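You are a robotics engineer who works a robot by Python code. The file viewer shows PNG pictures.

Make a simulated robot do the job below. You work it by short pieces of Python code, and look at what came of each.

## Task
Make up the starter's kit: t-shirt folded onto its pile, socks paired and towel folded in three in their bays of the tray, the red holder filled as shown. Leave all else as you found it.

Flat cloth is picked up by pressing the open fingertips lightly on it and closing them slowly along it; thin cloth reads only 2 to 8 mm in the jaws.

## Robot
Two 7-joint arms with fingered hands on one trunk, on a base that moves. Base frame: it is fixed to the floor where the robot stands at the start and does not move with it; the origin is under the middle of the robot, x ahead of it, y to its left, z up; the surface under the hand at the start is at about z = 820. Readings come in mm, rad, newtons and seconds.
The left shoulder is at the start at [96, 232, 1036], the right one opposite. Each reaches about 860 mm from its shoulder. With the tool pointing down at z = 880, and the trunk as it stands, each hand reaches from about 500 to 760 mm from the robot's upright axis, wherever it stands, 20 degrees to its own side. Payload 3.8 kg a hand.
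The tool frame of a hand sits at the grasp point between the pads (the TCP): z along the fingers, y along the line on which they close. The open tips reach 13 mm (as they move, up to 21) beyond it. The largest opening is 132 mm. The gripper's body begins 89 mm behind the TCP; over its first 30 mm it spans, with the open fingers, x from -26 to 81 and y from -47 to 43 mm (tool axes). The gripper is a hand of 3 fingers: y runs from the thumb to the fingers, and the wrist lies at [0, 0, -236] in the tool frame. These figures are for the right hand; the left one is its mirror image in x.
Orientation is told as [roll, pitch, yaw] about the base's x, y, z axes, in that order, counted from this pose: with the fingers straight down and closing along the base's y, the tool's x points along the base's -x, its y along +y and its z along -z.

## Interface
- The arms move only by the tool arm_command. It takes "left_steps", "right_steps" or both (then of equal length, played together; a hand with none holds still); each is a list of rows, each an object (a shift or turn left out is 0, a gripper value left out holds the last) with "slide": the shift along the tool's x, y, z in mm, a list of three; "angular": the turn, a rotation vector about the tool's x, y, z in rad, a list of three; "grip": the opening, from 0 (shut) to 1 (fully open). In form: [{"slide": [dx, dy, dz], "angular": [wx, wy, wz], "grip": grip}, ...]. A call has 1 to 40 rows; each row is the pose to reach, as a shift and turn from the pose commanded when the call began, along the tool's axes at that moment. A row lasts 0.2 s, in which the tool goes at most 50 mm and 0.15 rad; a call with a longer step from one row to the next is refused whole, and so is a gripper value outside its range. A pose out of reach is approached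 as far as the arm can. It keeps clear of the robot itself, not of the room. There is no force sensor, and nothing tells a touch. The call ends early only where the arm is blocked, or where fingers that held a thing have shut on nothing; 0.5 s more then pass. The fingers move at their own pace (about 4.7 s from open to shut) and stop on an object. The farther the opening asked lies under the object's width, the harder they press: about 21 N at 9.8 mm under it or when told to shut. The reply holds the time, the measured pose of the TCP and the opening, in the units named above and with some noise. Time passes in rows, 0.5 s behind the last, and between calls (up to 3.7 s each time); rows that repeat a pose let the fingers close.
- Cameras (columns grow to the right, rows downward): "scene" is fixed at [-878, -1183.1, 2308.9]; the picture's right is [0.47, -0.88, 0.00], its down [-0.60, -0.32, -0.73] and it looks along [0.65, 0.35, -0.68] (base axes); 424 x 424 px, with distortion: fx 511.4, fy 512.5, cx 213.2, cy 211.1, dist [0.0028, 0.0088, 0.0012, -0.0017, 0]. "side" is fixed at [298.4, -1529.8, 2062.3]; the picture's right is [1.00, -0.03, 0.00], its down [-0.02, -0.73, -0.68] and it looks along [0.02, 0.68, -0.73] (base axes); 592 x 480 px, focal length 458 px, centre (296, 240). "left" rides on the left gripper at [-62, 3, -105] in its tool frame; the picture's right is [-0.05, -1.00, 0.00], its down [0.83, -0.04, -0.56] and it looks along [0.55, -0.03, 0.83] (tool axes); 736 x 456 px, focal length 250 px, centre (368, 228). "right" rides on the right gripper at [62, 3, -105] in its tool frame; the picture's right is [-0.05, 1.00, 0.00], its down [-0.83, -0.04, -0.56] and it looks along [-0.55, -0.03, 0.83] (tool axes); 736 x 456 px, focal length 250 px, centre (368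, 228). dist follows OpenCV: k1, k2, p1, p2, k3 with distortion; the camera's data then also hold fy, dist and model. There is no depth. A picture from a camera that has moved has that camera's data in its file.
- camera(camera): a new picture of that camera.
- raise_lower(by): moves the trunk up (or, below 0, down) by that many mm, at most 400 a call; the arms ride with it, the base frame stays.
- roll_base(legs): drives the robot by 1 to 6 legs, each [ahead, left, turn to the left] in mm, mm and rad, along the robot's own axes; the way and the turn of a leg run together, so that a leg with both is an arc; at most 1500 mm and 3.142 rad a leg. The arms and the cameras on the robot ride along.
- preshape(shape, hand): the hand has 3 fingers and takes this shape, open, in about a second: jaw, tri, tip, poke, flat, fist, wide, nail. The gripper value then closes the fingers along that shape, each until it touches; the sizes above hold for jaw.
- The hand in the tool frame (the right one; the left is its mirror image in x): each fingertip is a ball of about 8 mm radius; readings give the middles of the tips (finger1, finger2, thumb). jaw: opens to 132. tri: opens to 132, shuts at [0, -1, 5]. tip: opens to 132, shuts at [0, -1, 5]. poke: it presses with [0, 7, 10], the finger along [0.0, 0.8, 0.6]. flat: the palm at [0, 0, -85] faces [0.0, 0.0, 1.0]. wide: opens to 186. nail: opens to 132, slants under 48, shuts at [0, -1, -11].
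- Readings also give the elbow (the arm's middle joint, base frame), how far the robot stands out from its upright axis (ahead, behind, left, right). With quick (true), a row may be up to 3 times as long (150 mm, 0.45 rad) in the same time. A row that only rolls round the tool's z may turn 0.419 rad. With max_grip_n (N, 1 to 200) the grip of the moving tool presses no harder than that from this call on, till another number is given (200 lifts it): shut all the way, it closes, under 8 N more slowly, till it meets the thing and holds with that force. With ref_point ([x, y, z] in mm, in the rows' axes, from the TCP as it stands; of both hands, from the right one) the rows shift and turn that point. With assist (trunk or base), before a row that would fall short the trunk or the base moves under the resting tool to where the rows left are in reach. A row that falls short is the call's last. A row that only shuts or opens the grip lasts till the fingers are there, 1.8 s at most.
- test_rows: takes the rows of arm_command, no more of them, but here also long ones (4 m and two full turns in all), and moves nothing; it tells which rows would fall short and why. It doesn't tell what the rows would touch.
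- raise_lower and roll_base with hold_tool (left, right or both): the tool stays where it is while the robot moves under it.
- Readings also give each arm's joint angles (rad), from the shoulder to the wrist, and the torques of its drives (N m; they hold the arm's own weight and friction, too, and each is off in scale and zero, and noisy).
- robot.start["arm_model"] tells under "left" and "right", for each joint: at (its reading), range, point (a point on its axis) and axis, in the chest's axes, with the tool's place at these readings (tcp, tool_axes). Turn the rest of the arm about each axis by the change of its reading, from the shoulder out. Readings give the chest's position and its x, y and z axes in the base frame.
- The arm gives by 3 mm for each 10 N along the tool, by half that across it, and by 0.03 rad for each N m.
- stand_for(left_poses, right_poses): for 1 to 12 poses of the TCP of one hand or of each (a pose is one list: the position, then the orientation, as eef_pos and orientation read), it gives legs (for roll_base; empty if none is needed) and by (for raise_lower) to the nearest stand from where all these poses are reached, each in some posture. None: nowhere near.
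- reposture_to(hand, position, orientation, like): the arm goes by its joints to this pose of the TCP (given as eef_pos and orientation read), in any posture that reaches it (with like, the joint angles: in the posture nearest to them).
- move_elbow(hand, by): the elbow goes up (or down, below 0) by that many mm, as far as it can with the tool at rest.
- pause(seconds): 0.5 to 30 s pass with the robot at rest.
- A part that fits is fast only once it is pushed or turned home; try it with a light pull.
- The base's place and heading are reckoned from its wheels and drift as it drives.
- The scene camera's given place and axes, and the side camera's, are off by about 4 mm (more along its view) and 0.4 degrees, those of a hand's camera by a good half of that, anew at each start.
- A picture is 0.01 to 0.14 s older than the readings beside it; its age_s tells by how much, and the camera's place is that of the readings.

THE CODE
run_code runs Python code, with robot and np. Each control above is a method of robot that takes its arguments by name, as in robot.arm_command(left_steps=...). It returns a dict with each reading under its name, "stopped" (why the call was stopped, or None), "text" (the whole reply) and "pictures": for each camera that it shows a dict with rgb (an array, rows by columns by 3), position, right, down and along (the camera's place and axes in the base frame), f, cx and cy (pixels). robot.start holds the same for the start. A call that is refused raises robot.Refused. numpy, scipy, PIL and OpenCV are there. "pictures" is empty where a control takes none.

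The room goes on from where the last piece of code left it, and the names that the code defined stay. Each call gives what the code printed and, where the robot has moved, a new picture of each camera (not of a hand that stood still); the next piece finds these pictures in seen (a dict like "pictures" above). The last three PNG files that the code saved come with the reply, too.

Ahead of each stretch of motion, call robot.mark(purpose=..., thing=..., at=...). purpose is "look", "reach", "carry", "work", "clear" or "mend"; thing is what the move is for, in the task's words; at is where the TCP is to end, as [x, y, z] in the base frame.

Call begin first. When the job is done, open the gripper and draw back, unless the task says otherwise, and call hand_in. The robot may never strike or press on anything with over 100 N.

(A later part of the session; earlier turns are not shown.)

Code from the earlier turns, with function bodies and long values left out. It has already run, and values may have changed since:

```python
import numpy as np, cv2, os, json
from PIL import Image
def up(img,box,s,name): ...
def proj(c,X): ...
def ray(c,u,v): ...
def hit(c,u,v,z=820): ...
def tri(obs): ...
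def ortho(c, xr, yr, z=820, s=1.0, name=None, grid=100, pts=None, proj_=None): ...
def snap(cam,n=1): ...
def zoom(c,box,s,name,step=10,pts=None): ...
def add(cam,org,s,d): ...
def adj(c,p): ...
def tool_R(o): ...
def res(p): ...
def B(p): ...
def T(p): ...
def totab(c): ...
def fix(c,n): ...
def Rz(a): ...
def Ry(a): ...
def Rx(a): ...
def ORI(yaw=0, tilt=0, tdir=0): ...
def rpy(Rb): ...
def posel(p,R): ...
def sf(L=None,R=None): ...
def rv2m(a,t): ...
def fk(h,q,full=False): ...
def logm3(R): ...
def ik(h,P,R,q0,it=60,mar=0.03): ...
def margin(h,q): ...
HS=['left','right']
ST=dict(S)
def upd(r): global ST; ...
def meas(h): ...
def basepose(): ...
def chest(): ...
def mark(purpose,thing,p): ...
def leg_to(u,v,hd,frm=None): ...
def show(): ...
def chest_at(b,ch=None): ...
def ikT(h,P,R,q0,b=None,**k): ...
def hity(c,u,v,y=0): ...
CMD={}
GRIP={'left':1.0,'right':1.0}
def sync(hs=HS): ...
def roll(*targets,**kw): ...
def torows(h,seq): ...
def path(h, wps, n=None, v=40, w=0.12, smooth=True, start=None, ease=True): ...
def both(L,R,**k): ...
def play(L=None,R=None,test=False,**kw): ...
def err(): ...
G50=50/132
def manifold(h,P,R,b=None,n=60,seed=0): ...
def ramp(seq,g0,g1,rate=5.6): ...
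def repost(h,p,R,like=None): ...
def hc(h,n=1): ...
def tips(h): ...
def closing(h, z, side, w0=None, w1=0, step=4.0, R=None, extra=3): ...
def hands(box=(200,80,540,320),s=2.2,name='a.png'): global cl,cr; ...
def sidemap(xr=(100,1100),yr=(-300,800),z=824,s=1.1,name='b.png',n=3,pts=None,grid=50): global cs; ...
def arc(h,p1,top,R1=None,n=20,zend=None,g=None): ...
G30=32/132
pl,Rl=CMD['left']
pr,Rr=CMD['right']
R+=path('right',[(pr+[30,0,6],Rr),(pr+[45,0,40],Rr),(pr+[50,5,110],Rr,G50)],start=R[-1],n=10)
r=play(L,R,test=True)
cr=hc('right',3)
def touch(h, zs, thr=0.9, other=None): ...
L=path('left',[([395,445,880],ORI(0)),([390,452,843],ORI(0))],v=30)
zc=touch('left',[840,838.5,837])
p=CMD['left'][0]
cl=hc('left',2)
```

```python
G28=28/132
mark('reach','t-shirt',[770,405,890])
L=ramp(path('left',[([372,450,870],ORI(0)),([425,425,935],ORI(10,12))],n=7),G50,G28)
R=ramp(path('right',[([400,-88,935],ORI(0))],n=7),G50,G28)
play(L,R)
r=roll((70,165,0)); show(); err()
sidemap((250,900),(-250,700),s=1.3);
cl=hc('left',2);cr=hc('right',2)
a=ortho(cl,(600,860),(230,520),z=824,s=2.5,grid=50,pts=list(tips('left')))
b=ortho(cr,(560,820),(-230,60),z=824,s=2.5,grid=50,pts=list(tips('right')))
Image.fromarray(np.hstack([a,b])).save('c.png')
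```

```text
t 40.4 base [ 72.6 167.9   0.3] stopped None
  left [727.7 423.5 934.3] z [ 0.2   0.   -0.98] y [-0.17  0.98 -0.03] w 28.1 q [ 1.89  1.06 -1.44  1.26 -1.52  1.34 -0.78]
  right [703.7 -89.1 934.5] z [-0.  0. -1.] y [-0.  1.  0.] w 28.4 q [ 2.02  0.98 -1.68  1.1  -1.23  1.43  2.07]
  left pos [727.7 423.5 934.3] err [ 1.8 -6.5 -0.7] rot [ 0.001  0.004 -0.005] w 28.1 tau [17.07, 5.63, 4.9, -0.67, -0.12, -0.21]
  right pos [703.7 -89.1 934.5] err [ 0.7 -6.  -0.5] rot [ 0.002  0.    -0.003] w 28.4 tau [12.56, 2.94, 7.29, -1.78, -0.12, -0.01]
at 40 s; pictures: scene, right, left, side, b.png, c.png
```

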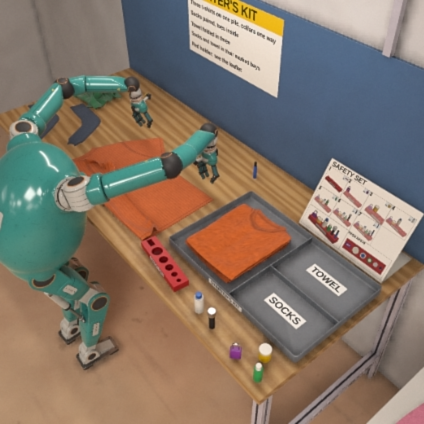

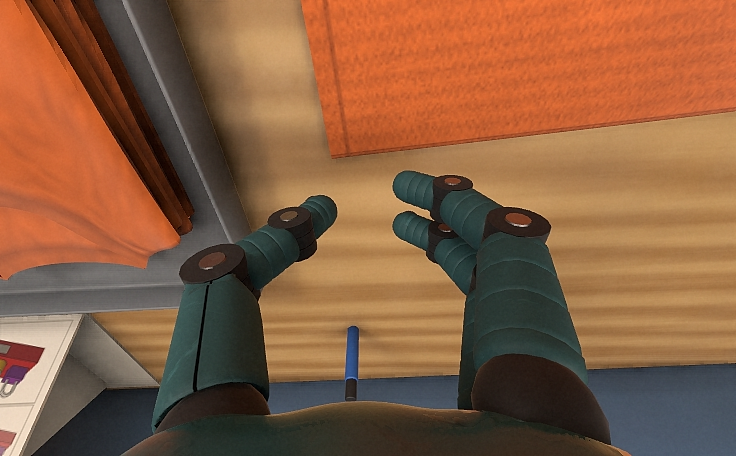

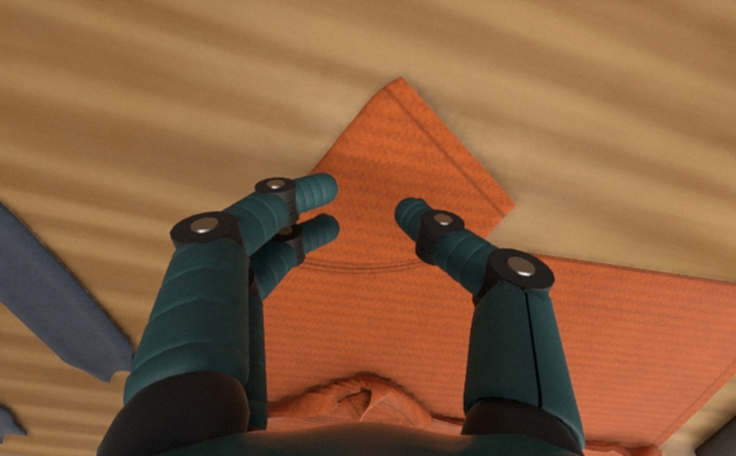

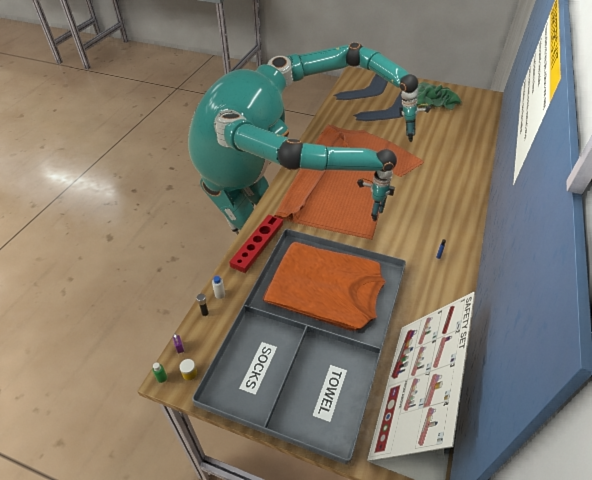

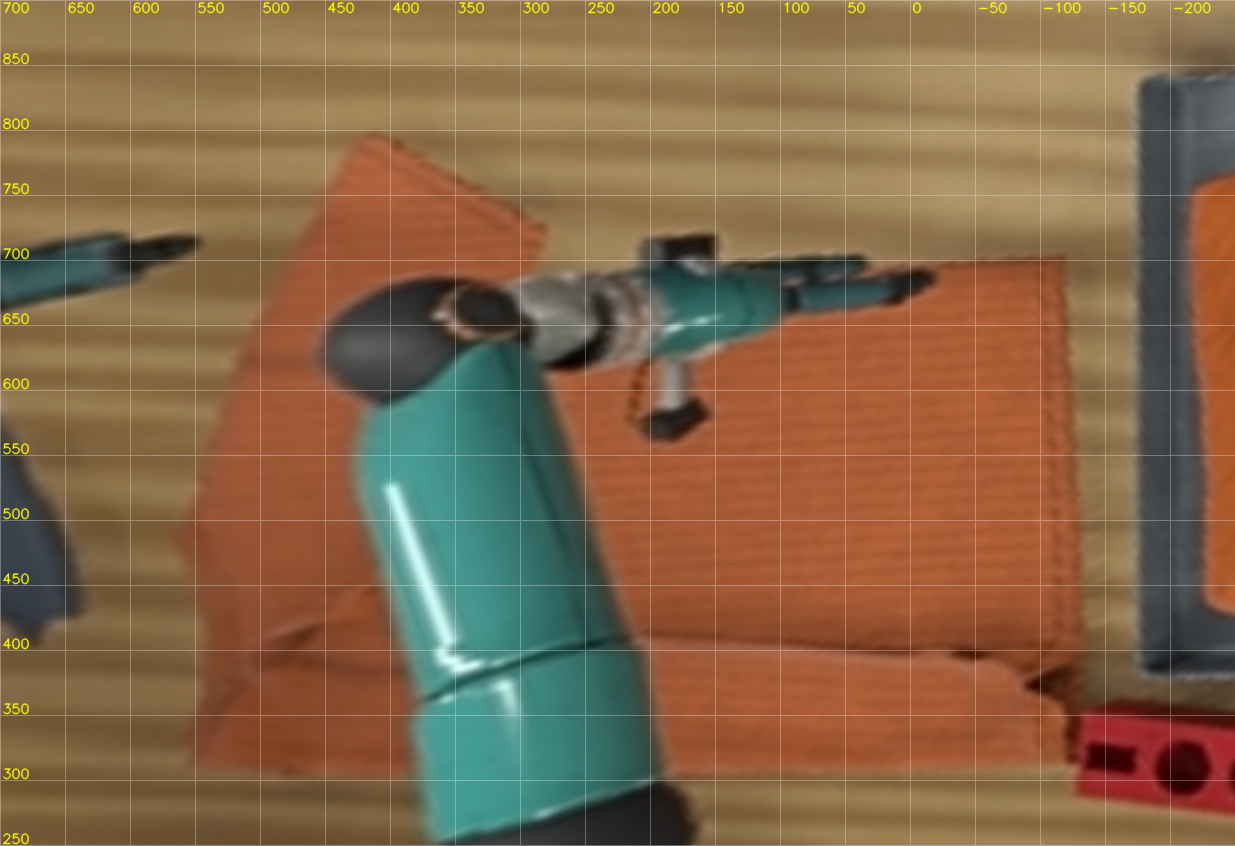

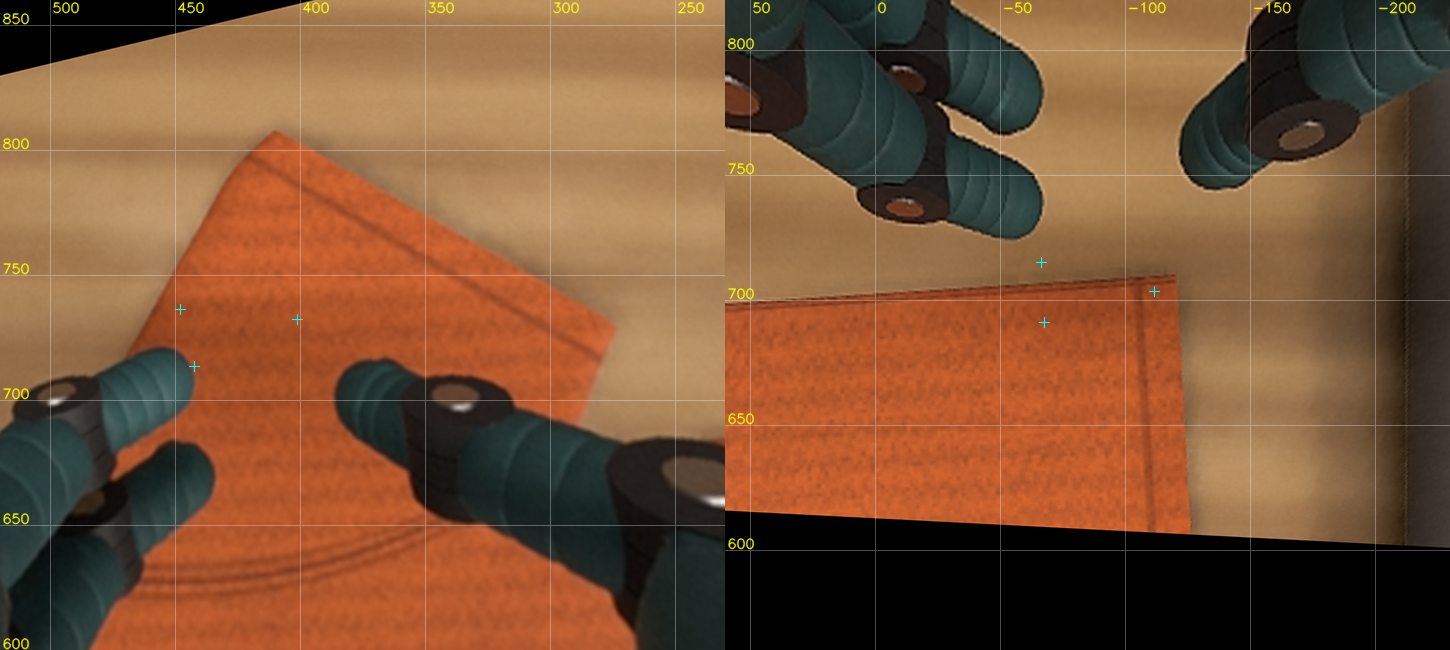

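```python
sync()
for tl in [0,4,7,10]:
    r=play(path('left',[([775,402,870],ORI(12,tl,12)),([775,402,834],ORI(12,tl,12))]),test=True)
```

```text
TEST 5 rows: left hand would fall short: row 3, 4, 5 (row 3: the arm is stretched; short by 5.0 mm and 0.017 rad; the last pose is in reach with the trunk moved by -50.0 mm; with assist the robot looks for a place from which the rows are in reach)
left fingertips at the last pose, as now bent (base frame): [[885.0, 93.0, 830.0], [861.0, 96.0, 830.0], [865.0, 51.0, 831.0]]
TEST 5 rows: every row is in reach
left fingertips at the last pose, as now bent (base frame): [[885.0, 93.0, 831.0], [862.0, 96.0, 829.0], [865.0, 51.0, 831.0]]
TEST 5 rows: every row is in reach
left fingertips at the last pose, as now bent (base frame): [[886.0, 93.0, 831.0], [862.0, 96.0, 828.0], [865.0, 51.0, 831.0]]
TEST 5 rows: every row is in reach
left fingertips at the last pose, as now bent (base frame): [[886.0, 92.0, 832.0], [862.0, 96.0, 828.0], [866.0, 50.0, 831.0]]
at 40 s; pictures: scene, side
```

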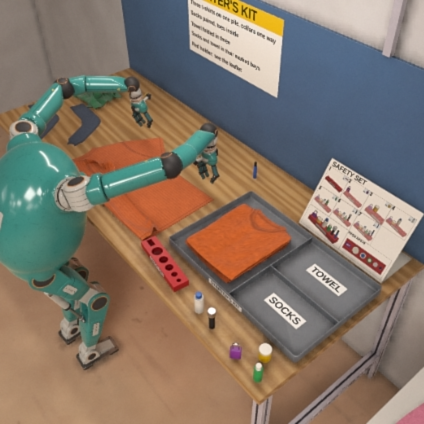

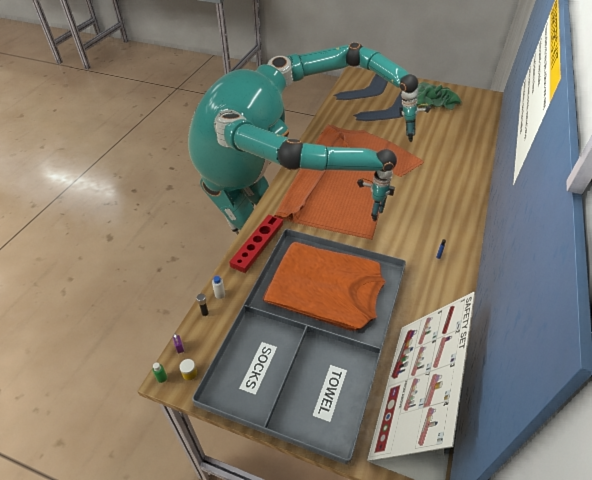

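```python
RL=Rx(1.5)@ORI(12,7,12);RR=ORI(3)
mark('reach','t-shirt',[776,403,838])
L,R=both([([772,404,875],RL),([776,403,846],RL)],[([694,-88,875],RR),([693,-88,846],RR)],v=28)
play(L,R)
def press(hs,depth=4.0,step=2.0,zmin=825,thr=0.8,verbose=True):
    # go down until each hand is 'depth' under its touch height
    done={h:None for h in hs}
    for k in range(30):
        a={}
        for h in hs:
            if done[h] is None or CMD[h][0][2]>done[h]-depth+0.6:
                p,R=CMD[h]; p=p.copy()
                p[2]=max(zmin,p[2]-step) if done[h] is None else done[h]-depth
                a['L' if h=='left' else 'R']=[(p,R,GRIP[h])]
        if not a: break
        play(**a)
        for h in hs:
            z=meas(h)[0][2]; e=z-CMD[h][0][2]
            if e>thr: done[h]=z
            elif CMD[h][0][2]<=zmin and done[h] is None: done[h]=zmin+depth
            if verbose: print('  ',h,round(CMD[h][0][2],1),'e',round(e,1),end='')
        if verbose: print()
    return done
d=press(HS,4.0,step=4.0); print(d); err(); hands()
```

```text
left 842.0 e 0.3   right 842.0 e 0.9
   left 838.0 e 0.7   right 838.9 e 3.2
   left 834.0 e 4.1   right 838.1 e 3.9
{'left': np.float64(838.0999999999999), 'right': np.float64(841.9999999999999)}
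  left pos [774.7 403.  838.1] err [-1.3  0.   4.1] rot [ 0.001 -0.003  0.002] w 28.4 tau [14.88, 5.15, 2.14, 0.05, 0.13, 0.05]
  right pos [693.  -87.8 842. ] err [-0.   0.2  3.9] rot [-0.002 -0.002 -0.001] w 28.8 tau [9.53, 2.23, 5.31, -1.43, 0.02, -0.29]
at 44 s; pictures: scene, right, left, side, a.png
```

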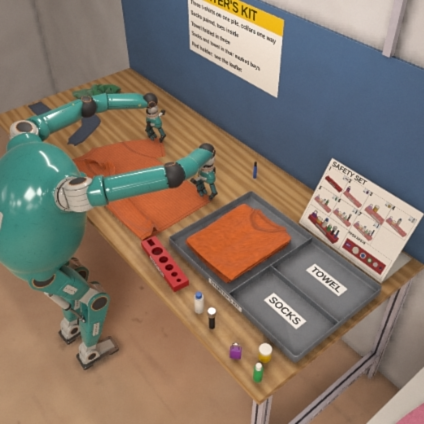

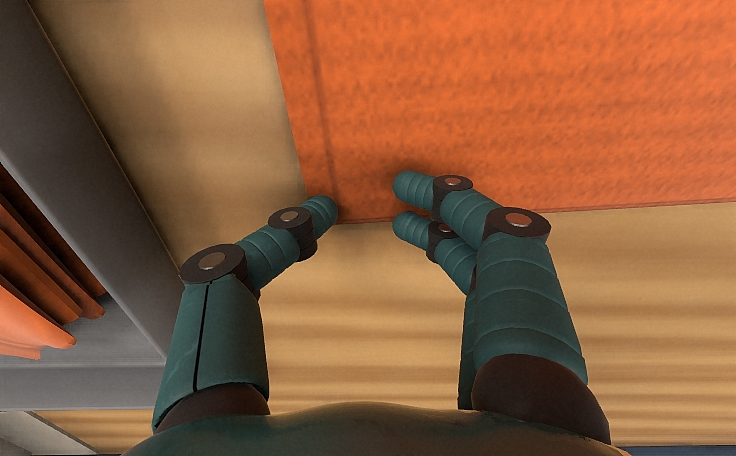

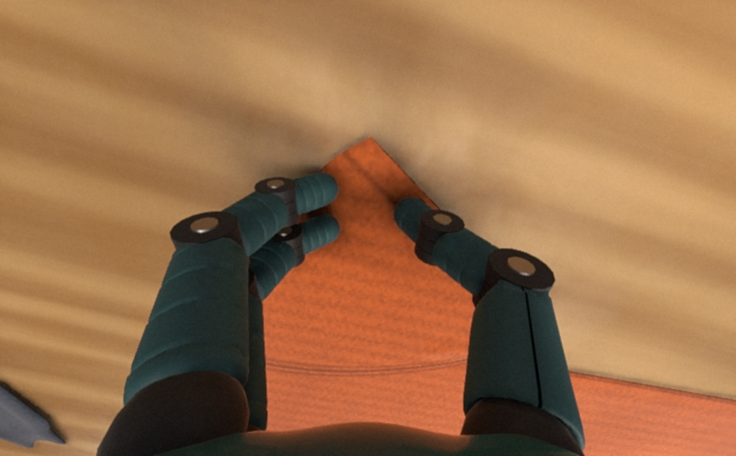

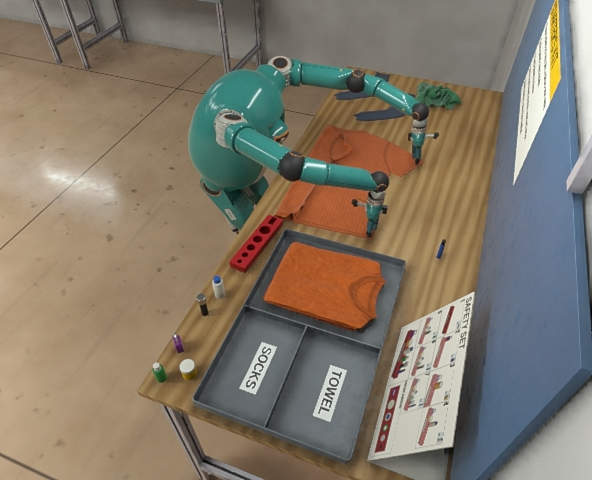

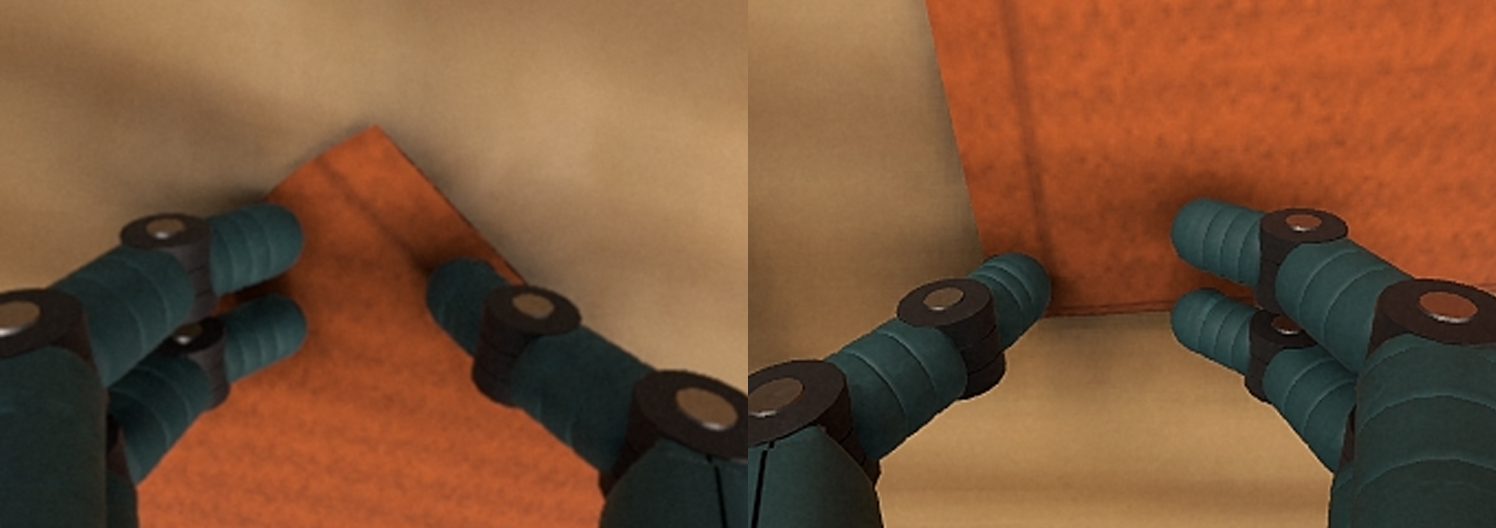

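```python
L=closing('left',833.5,0,step=3.5);R=closing('right',837.5,0.5,step=3.5)
play(L,R); err(); print(ST['left_fingertips'],ST['right_fingertips'])
mark('work','t-shirt',[760,403,880])
L,R=both([(CMD['left'][0]+[-3,0,20],),(CMD['left'][0]+[-14,0,48],)],[(CMD['right'][0]+[-2,-2,18],),(CMD['right'][0]+[-10,-8,38],)],v=14)
play(L,R); err(); hands()
```

```text
left pos [774.7 403.9 836.1] err [-1.3  0.9  2.6] rot [0.004 0.001 0.003] w 5.8 tau [16.96, 5.07, 2.33, -0.15, 0.2, -0.23]
  right pos [692.2 -81.9 840.2] err [-0.5  0.1  2.7] rot [ 0.     0.    -0.001] w 4.3 tau [10.48, 2.77, 5.71, -1.19, -0.1, -0.15]
[[-11.9, 6.8, 3.0], [12.4, 6.0, 3.0], [-0.7, -4.4, 0.1]] [[12.3, 6.1, 3.3], [-12.5, 6.9, 4.1], [-0.2, -6.0, 2.0]]
  left pos [760.9 403.3 882.6] err [-1.1  0.3  1.1] rot [0.004 0.001 0.003] w 4.3 tau [19.1, 6.23, 4.03, -0.7, -0.05, -0.02]
  right pos [682.4 -89.9 876.5] err [-0.3  0.1  1. ] rot [ 0.     0.    -0.001] w 3.6 tau [11.99, 3.08, 7.49, -1.29, -0.31, 0.0]
at 49 s; pictures: scene, right, left, side, a.png
```

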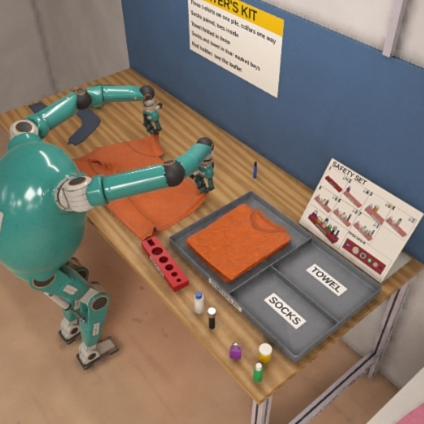

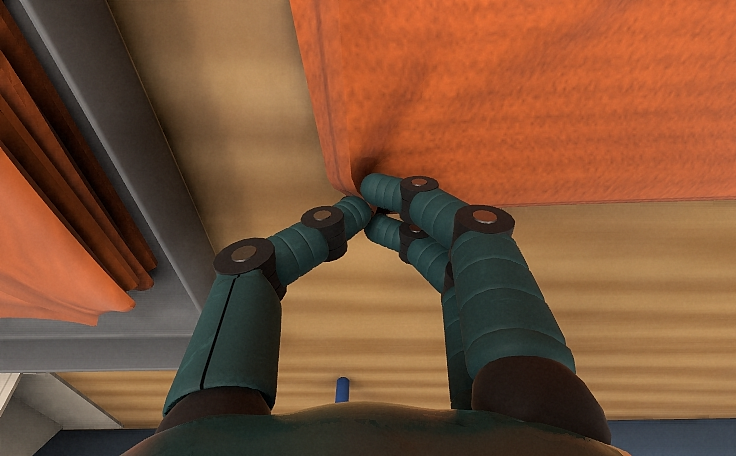

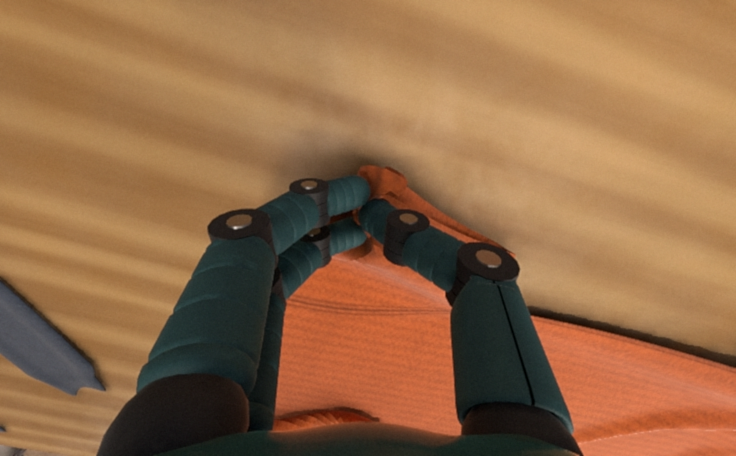

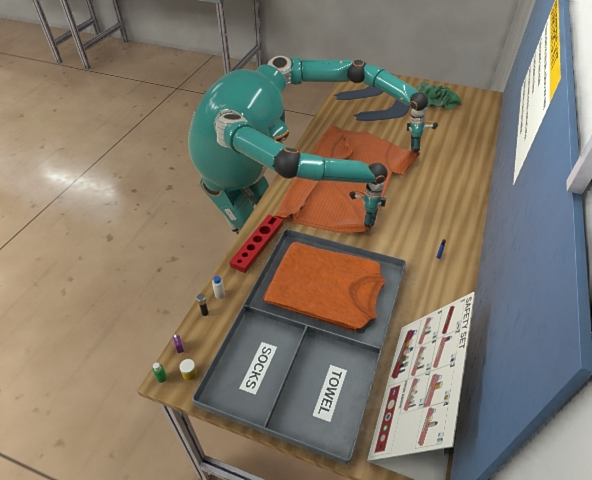

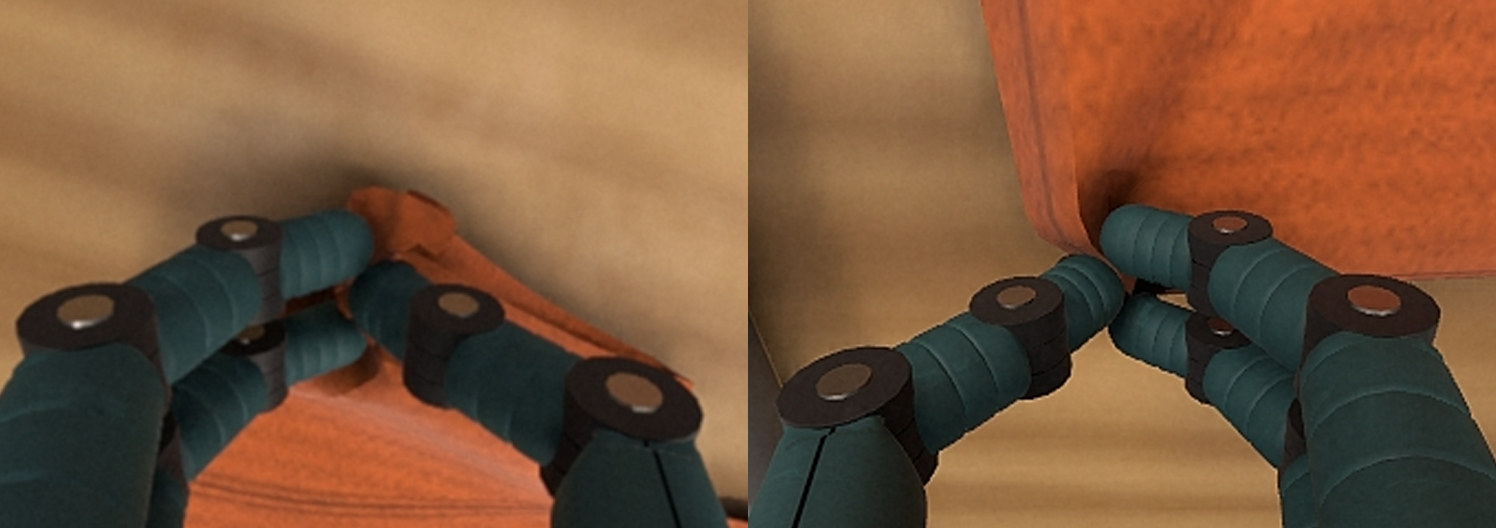

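```python
L=arc('left',[408,396,856],1000,ORI(-5,0),n=22); R=arc('right',[503,-103,851],922,ORI(0,15),n=22)
r=play(L+[([365,392,850],ORI(-5,-5),None)],R+[([485,-103,848],ORI(0,15),None)],test=True)
if 'every row' in r['text']:
    mark('work','t-shirt',L[-1][0]); play(L,R); err(); sidemap((250,800),(-250,700),s=1.3)
    cl=hc('left',2);cr=hc('right',2)
    a=ortho(cl,(290,640),(200,600),z=826,s=2,grid=50); b=ortho(cr,(350,700),(-200,150),z=826,s=2,grid=50)
    Image.fromarray(np.hstack([a,b])).save('c.png')
```

```text
TEST 23 rows: every row is in reach
left fingertips at the last pose, as now bent (base frame): [[501.0, 223.0, 846.0], [479.0, 234.0, 847.0], [485.0, 218.0, 849.0]]
right fingertips at the last pose, as now bent (base frame): [[400.0, -272.0, 842.0], [422.0, -281.0, 848.0], [406.0, -287.0, 846.0]]
  left pos [406.9 396.5 855.6] err [-1.1  0.5 -0.4] rot [-0.    -0.002  0.001] w 4.3 tau [8.91, 4.51, 3.53, 0.79, -0.04, -0.03]
  right pos [ 502.8 -102.5  851.5] err [-0.2  0.5  0.5] rot [ 0.005 -0.     0.001] w 3.6 tau [5.45, 1.87, 6.49, -0.29, -0.2, 0.04]
at 57 s; pictures: scene, right, left, side, b.png, c.png
```

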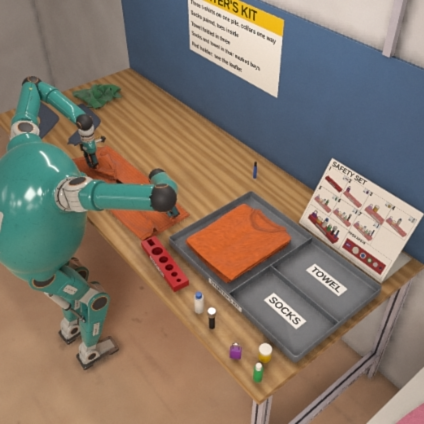

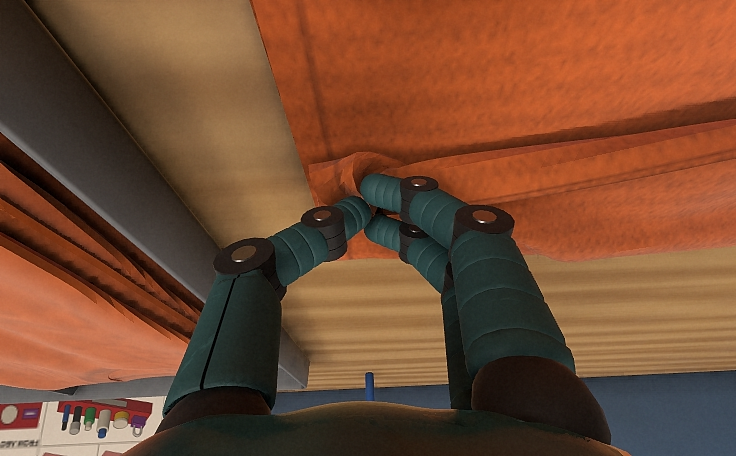

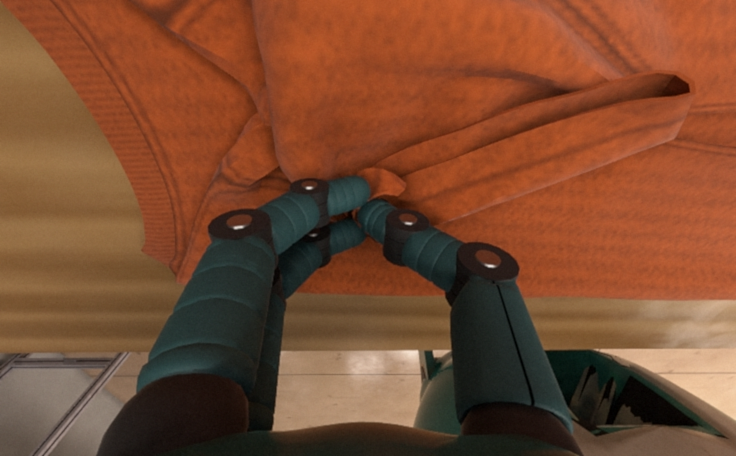

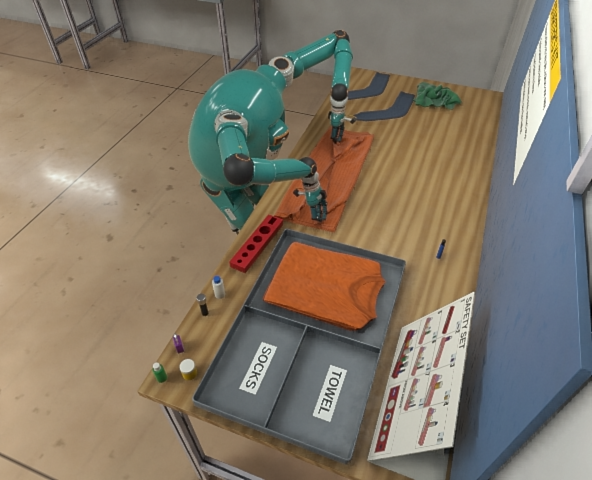

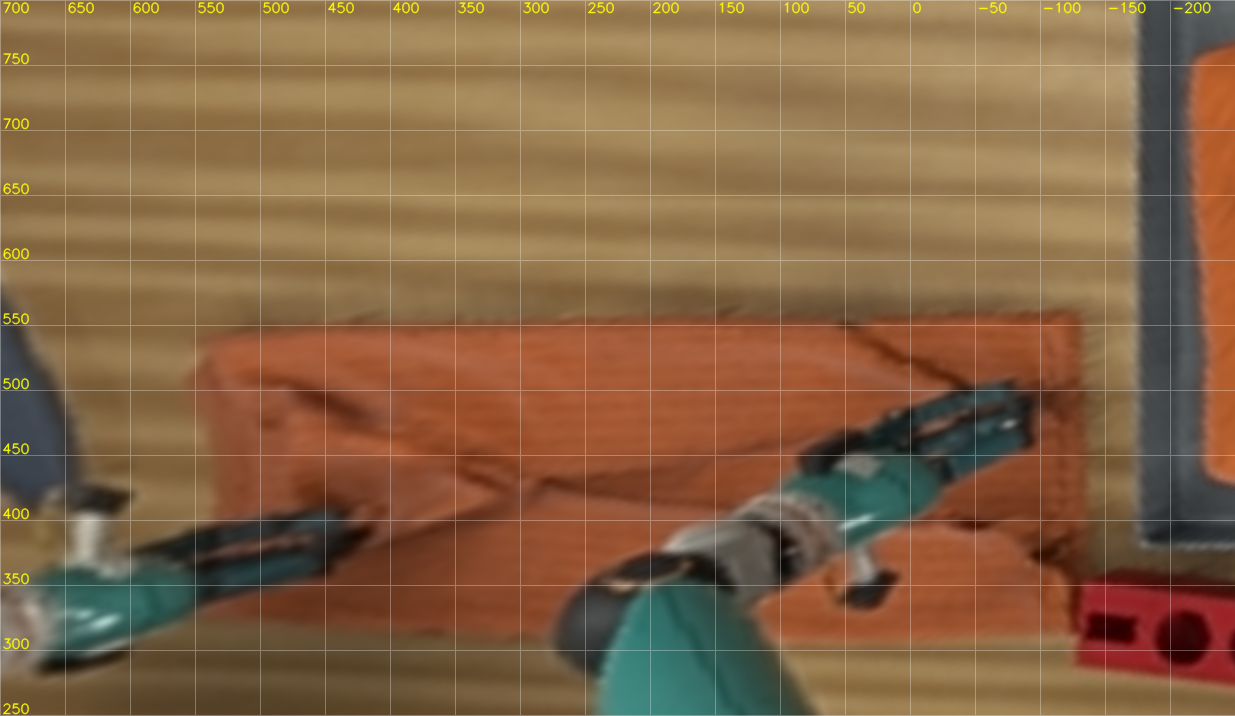

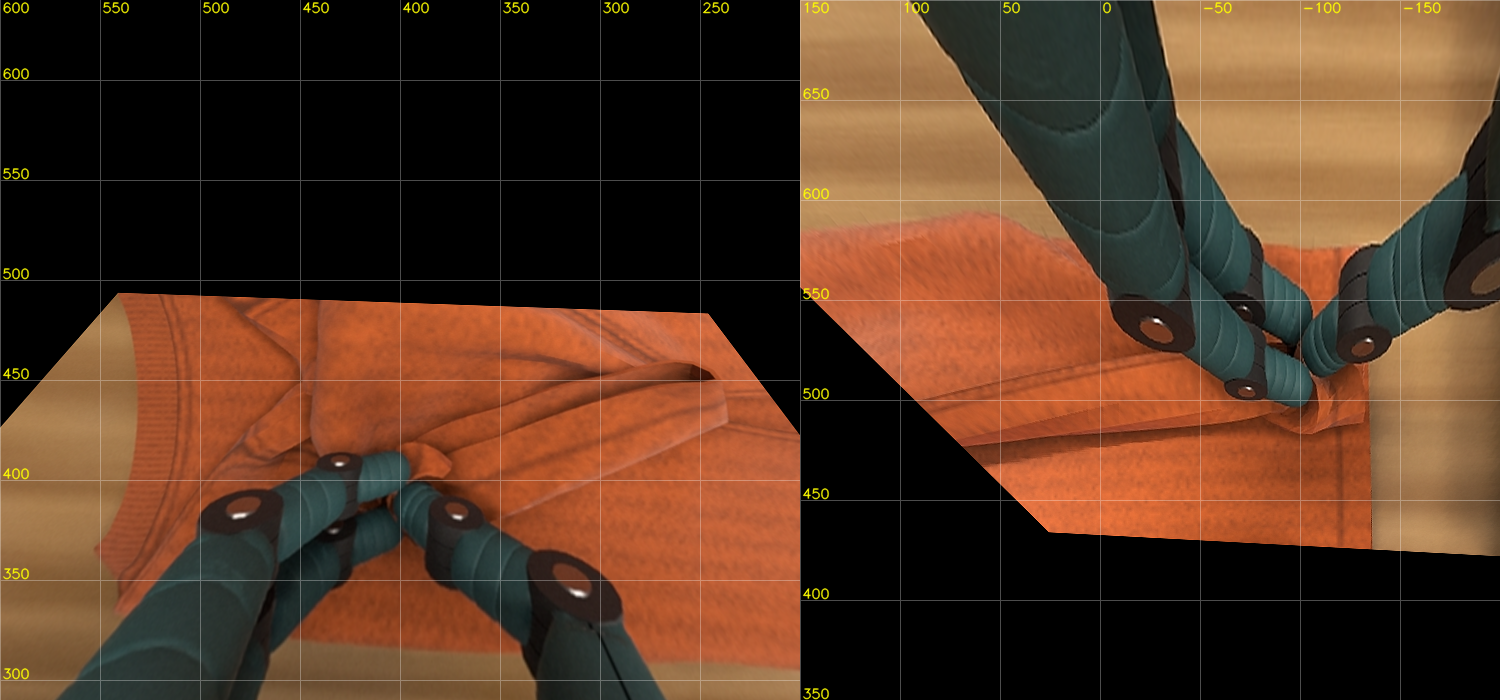

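```python
pl,Rl=CMD['left'];pr,Rr=CMD['right']
G20=22/132
L=[(pl+[-1.5*i,0,-1.0*i],Rl,G20*(i+1)/5) for i in range(5)]
R=[(pr+[-1.5*i,0,-0.6*i],Rr,G20*(i+1)/5) for i in range(5)]
L+=path('left',[(pl+[-35,-3,-3],ORI(-5,-5)),(pl+[-42,-5,30],ORI(-5,-5)),(pl+[20,-30,110],ORI(0,0),G28)],start=L[-1],n=10)
R+=path('right',[(pr+[-40,0,-2],Rr),(pr+[-50,0,30],Rr),(pr+[-40,0,110],ORI(0,5),G28)],start=R[-1],n=10)
r=play(L,R,test=True)
if 'every row' in r['text']:
    mark('clear','t-shirt',L[-1][0]); play(L,R); err(); sidemap((250,800),(-250,700),s=1.3)
    cl=hc('left',2);cr=hc('right',2)
    a=ortho(cl,(280,620),(150,600),z=826,s=1.8,grid=50); b=ortho(cr,(280,620),(-200,200),z=826,s=1.8,grid=50)
    Image.fromarray(np.hstack([a,b])).save('c.png')
```

```text
TEST 15 rows: every row is in reach
left fingertips at the last pose, as now bent (base frame): [[549.0, 176.0, 963.0], [527.0, 185.0, 962.0], [534.0, 170.0, 965.0]]
right fingertips at the last pose, as now bent (base frame): [[379.0, -263.0, 957.0], [401.0, -272.0, 958.0], [385.0, -279.0, 959.0]]
  left pos [426.7 366.6 966.4] err [-1.3  0.6  0.4] rot [ 0.003  0.002 -0.001] w 25.6 tau [10.73, 6.49, 4.21, -0.3, -0.09, -0.03]
  right pos [ 462.7 -102.8  961.9] err [-0.3  0.2  0.9] rot [ 0.005 -0.002 -0.   ] w 27.0 tau [4.85, 0.22, 7.07, -1.72, -0.31, -0.18]
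at 61 s; pictures: scene, right, left, side, b.png, c.png
```

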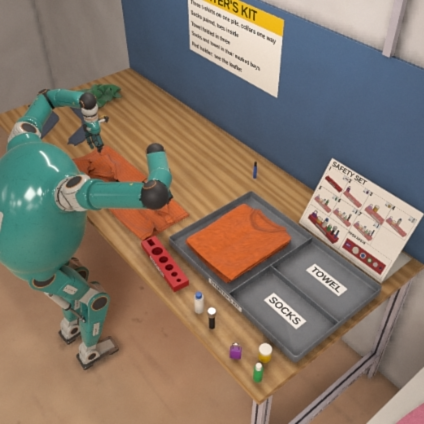

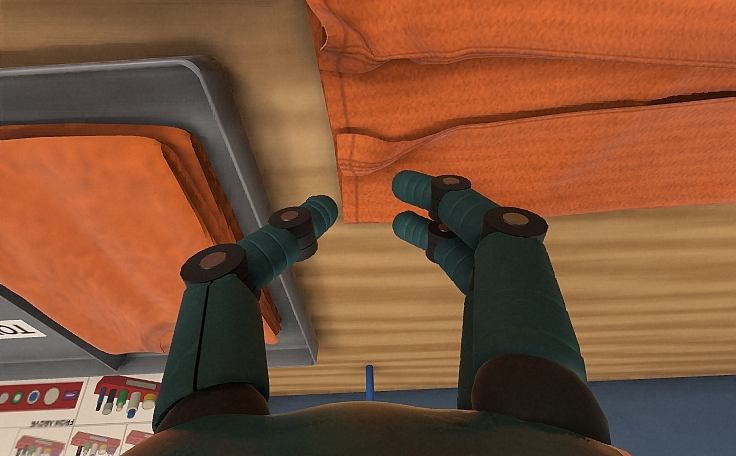

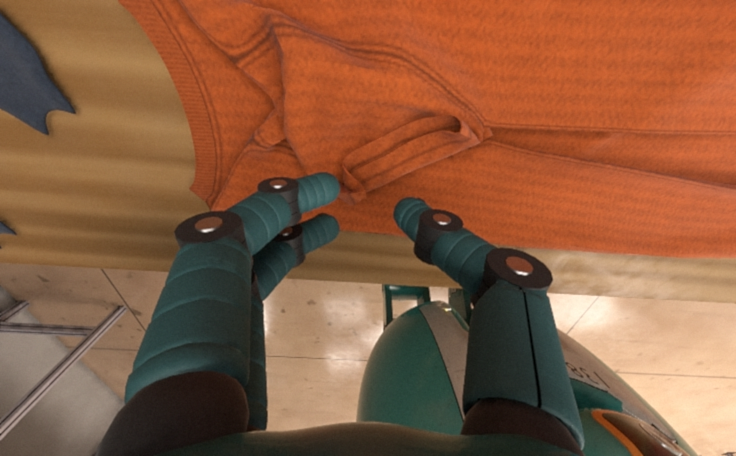

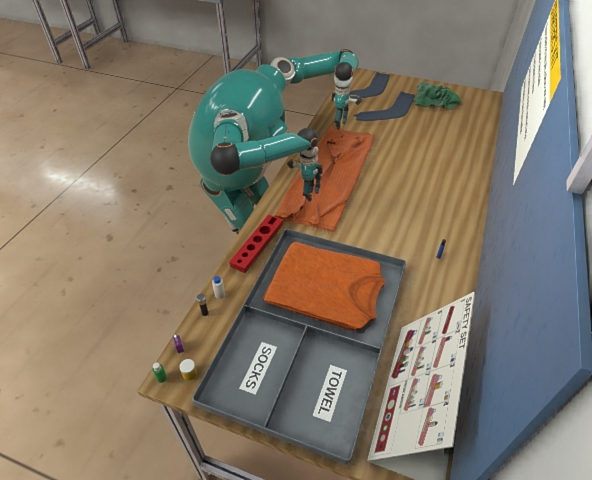

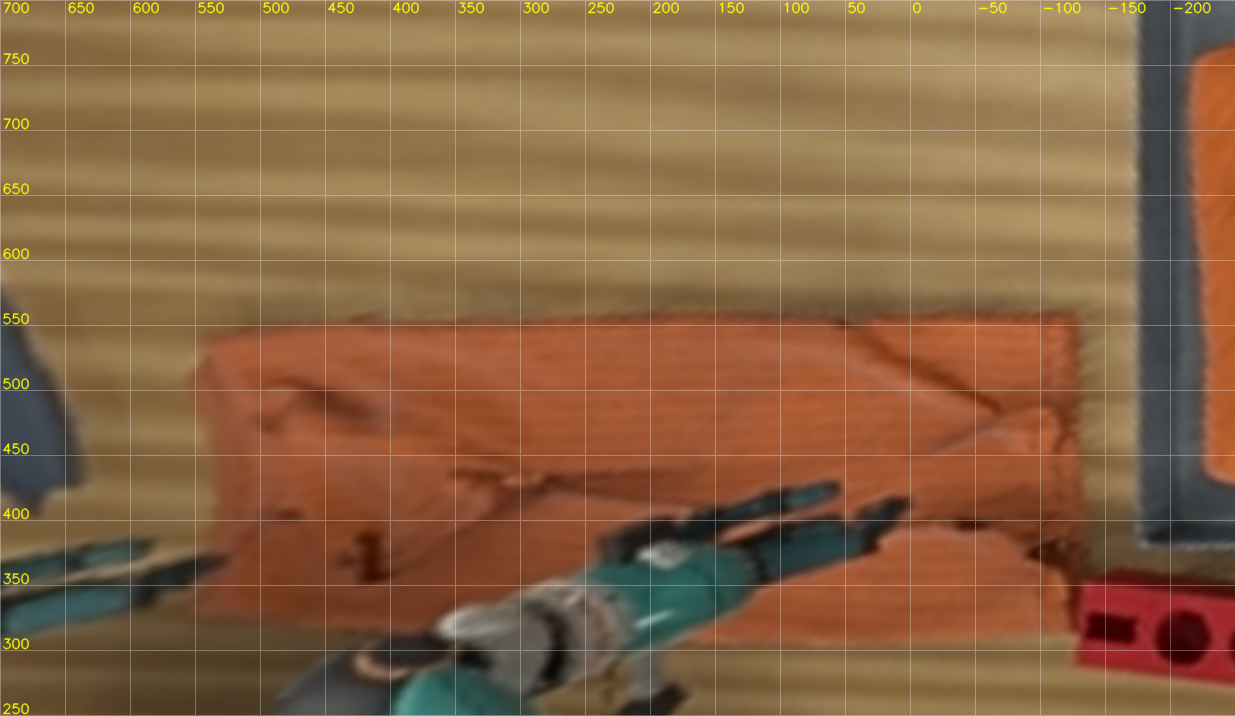

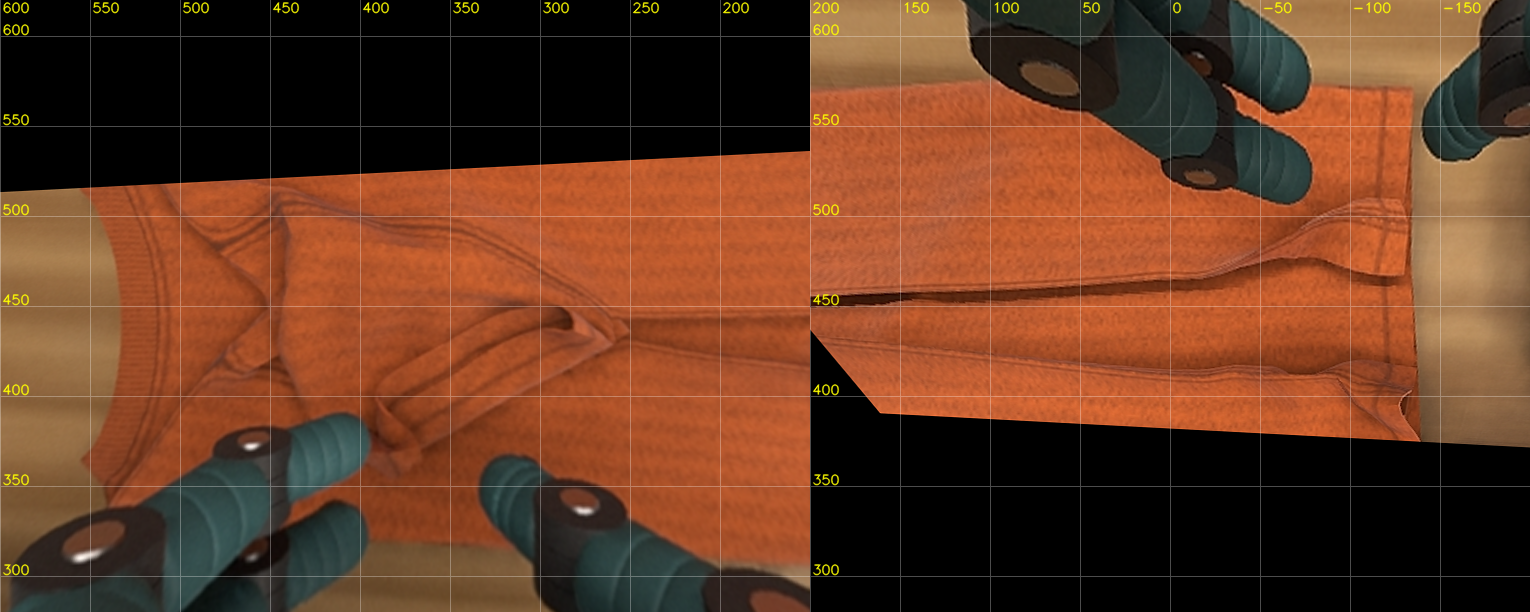

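```python
def chk(b,L=None,R=None,qL=None,qR=None):
    out=[]
    for h,ps,q in [('left',L,qL),('right',R,qR)]:
        if not ps: continue
        q=np.array(ST[h+'_joint angles']) if q is None else np.array(q)
        cp,cr=chest_at(b)
        for p,Rr in ps:
            q,e=ikT(h,p,Rr,q,b=b,it=70); _,_,pts,_=fk(h,q,True)
            print('  ',h,np.round(p),'e',round(e,1),'q',np.round(q,2),'mar',round(margin(h,q).min(),2),'elbow',np.round(cp+cr@pts[3]))
for b,dv in [((40,180,-35),430),((35,200,-45),460)]:
    print(b)
    chk(b,[([545,-107,838],ORI(0)),([545,10,1020],ORI(0))],[([345,-107,838],ORI(0)),([345,10,1020],ORI(0))])
    b2=(b[0],b[1]+dv,b[2])
    chk(b2,[([535,10+dv,1020],ORI(0)),([530,520,845],ORI(0))],[([345,10+dv,1020],ORI(0)),([345,520,845],ORI(0))])
```

```text
(40, 180, -35)
   left [ 545 -107  838] e 0.1 q [ 1.7   0.6  -1.19  1.23 -1.72  1.56  0.02] mar 0.45 elbow [ 521.  191. 1083.]
   left [ 545   10 1020] e 0.2 q [ 2.03  1.07 -1.29  1.65 -1.31  1.68  0.1 ] mar 0.33 elbow [ 545.  307. 1218.]
   right [ 345 -107  838] e 0.1 q [ 1.99  0.84 -1.68  1.98 -1.54  1.2   2.5 ] mar 0.51 elbow [ 154. -311. 1181.]
   right [ 345   10 1020] e 0.1 q [ 2.43  0.7  -1.53  1.93 -1.07  1.35  2.62] mar 0.39 elbow [ 175. -231. 1307.]
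   left [ 535  440 1020] e 0.2 q [ 2.    1.06 -1.24  1.69 -1.33  1.7   0.14] mar 0.31 elbow [ 546.  735. 1211.]
   left [530 520 845] e 0.0 q [ 1.7   1.24 -1.41  2.   -1.59  1.35  0.18] mar 0.52 elbow [ 553.  811. 1148.]
   right [ 345  440 1020] e 0.1 q [ 2.44  0.7  -1.54  1.93 -1.06  1.34  2.61] mar 0.39 elbow [ 174.  201. 1311.]
   right [345 520 845] e 0.2 q [ 2.36  0.3  -1.83  1.89 -1.31  0.94  2.88] mar 0.12 elbow [ 255.  290. 1250.]
(35, 200, -45)
   left [ 545 -107  838] e 0.1 q [ 1.61  0.81 -1.13  1.37 -1.72  1.56  0.1 ] mar 0.44 elbow [ 547.  192. 1081.]
   left [ 545   10 1020] e 0.1 q [ 1.94  1.27 -1.23  1.76 -1.31  1.7   0.17] mar 0.31 elbow [ 565.  305. 1211.]
   right [ 345 -107  838] e 0.0 q [ 2.01  0.65 -1.66  1.77 -1.48  1.22  2.3 ] mar 0.71 elbow [ 116. -271. 1175.]
   right [ 345   10 1020] e 0.1 q [ 2.4   0.55 -1.48  1.76 -1.09  1.4   2.45] mar 0.55 elbow [ 136. -201. 1293.]
   left [ 535  470 1020] e 0.2 q [ 1.91  1.26 -1.17  1.79 -1.32  1.72  0.21] mar 0.28 elbow [ 567.  763. 1204.]
   left [530 520 845] e 0.0 q [ 1.61  1.35 -1.35  2.02 -1.59  1.35  0.25] mar 0.5 elbow [ 573.  808. 1147.]
   right [ 345  470 1020] e 0.1 q [ 2.42  0.55 -1.49  1.76 -1.08  1.39  2.44] mar 0.55 elbow [ 135.  261. 1296.]
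   right [345 520 845] e 0.1 q [ 2.26  0.28 -1.74  1.78 -1.35  1.07  2.66] mar 0.34 elbow [ 198.  299. 1219.]
at 61 s; pictures: none, as the robot has not moved
```

```python
mark('reach','t-shirt',[545,-107,880])
r=roll((35,200,-45)); sync(); show()
L,R=both([([500,-20,940],ORI(-12)),([543,-107,895],ORI(0),G28)],[([270,-170,945],ORI(-20)),([347,-107,895],ORI(0),G28)],v=32)
r=play(L,R,test=True)
if 'every row' in r['text']:
    play(L,R); err()
    cl=hc('left',2);cr=hc('right',2)
    a=ortho(cl,(400,650),(-200,50),z=826,s=2.6,grid=50,pts=list(tips('left'))); b=ortho(cr,(280,530),(-200,50),z=826,s=2.6,grid=50,pts=list(tips('right')))
    Image.fromarray(np.hstack([a,b])).save('c.png')
```

```text
t 63.8 base [ 35.3 199.7 -46.3] stopped None
  left [424.2  81.6 966.5] z [ 0.  0. -1.] y [0.72 0.69 0.  ] w 25.6 q [ 1.41  1.23 -0.64  2.34 -1.38  1.87 -0.13]
  right [ 109.4 -268.1  961.7] z [ 0.06 -0.06 -1.  ] y [0.72 0.69 0.  ] w 27.0 q [ 2.17  1.65 -1.67  2.31 -1.38  1.34  2.65]
TEST 12 rows: every row is in reach
left fingertips at the last pose, as now bent (base frame): [[479.0, -293.0, 890.0], [457.0, -283.0, 890.0], [451.0, -329.0, 891.0]]
right fingertips at the last pose, as now bent (base frame): [[276.0, -209.0, 889.0], [299.0, -217.0, 890.0], [270.0, -254.0, 891.0]]
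  left pos [ 542.3 -107.4  895.1] err [-0.7 -0.4  0.1] rot [ 0.002  0.001 -0.001] w 25.6 tau [16.52, 6.56, 5.88, 1.59, -0.11, -0.17]
  right pos [ 347.3 -107.2  895.5] err [ 0.3 -0.2  0.5] rot [ 0.003 -0.    -0.001] w 27.0 tau [10.45, 3.35, 8.16, -0.84, -0.23, -0.21]
at 67 s; pictures: scene, right, left, side, c.png
```

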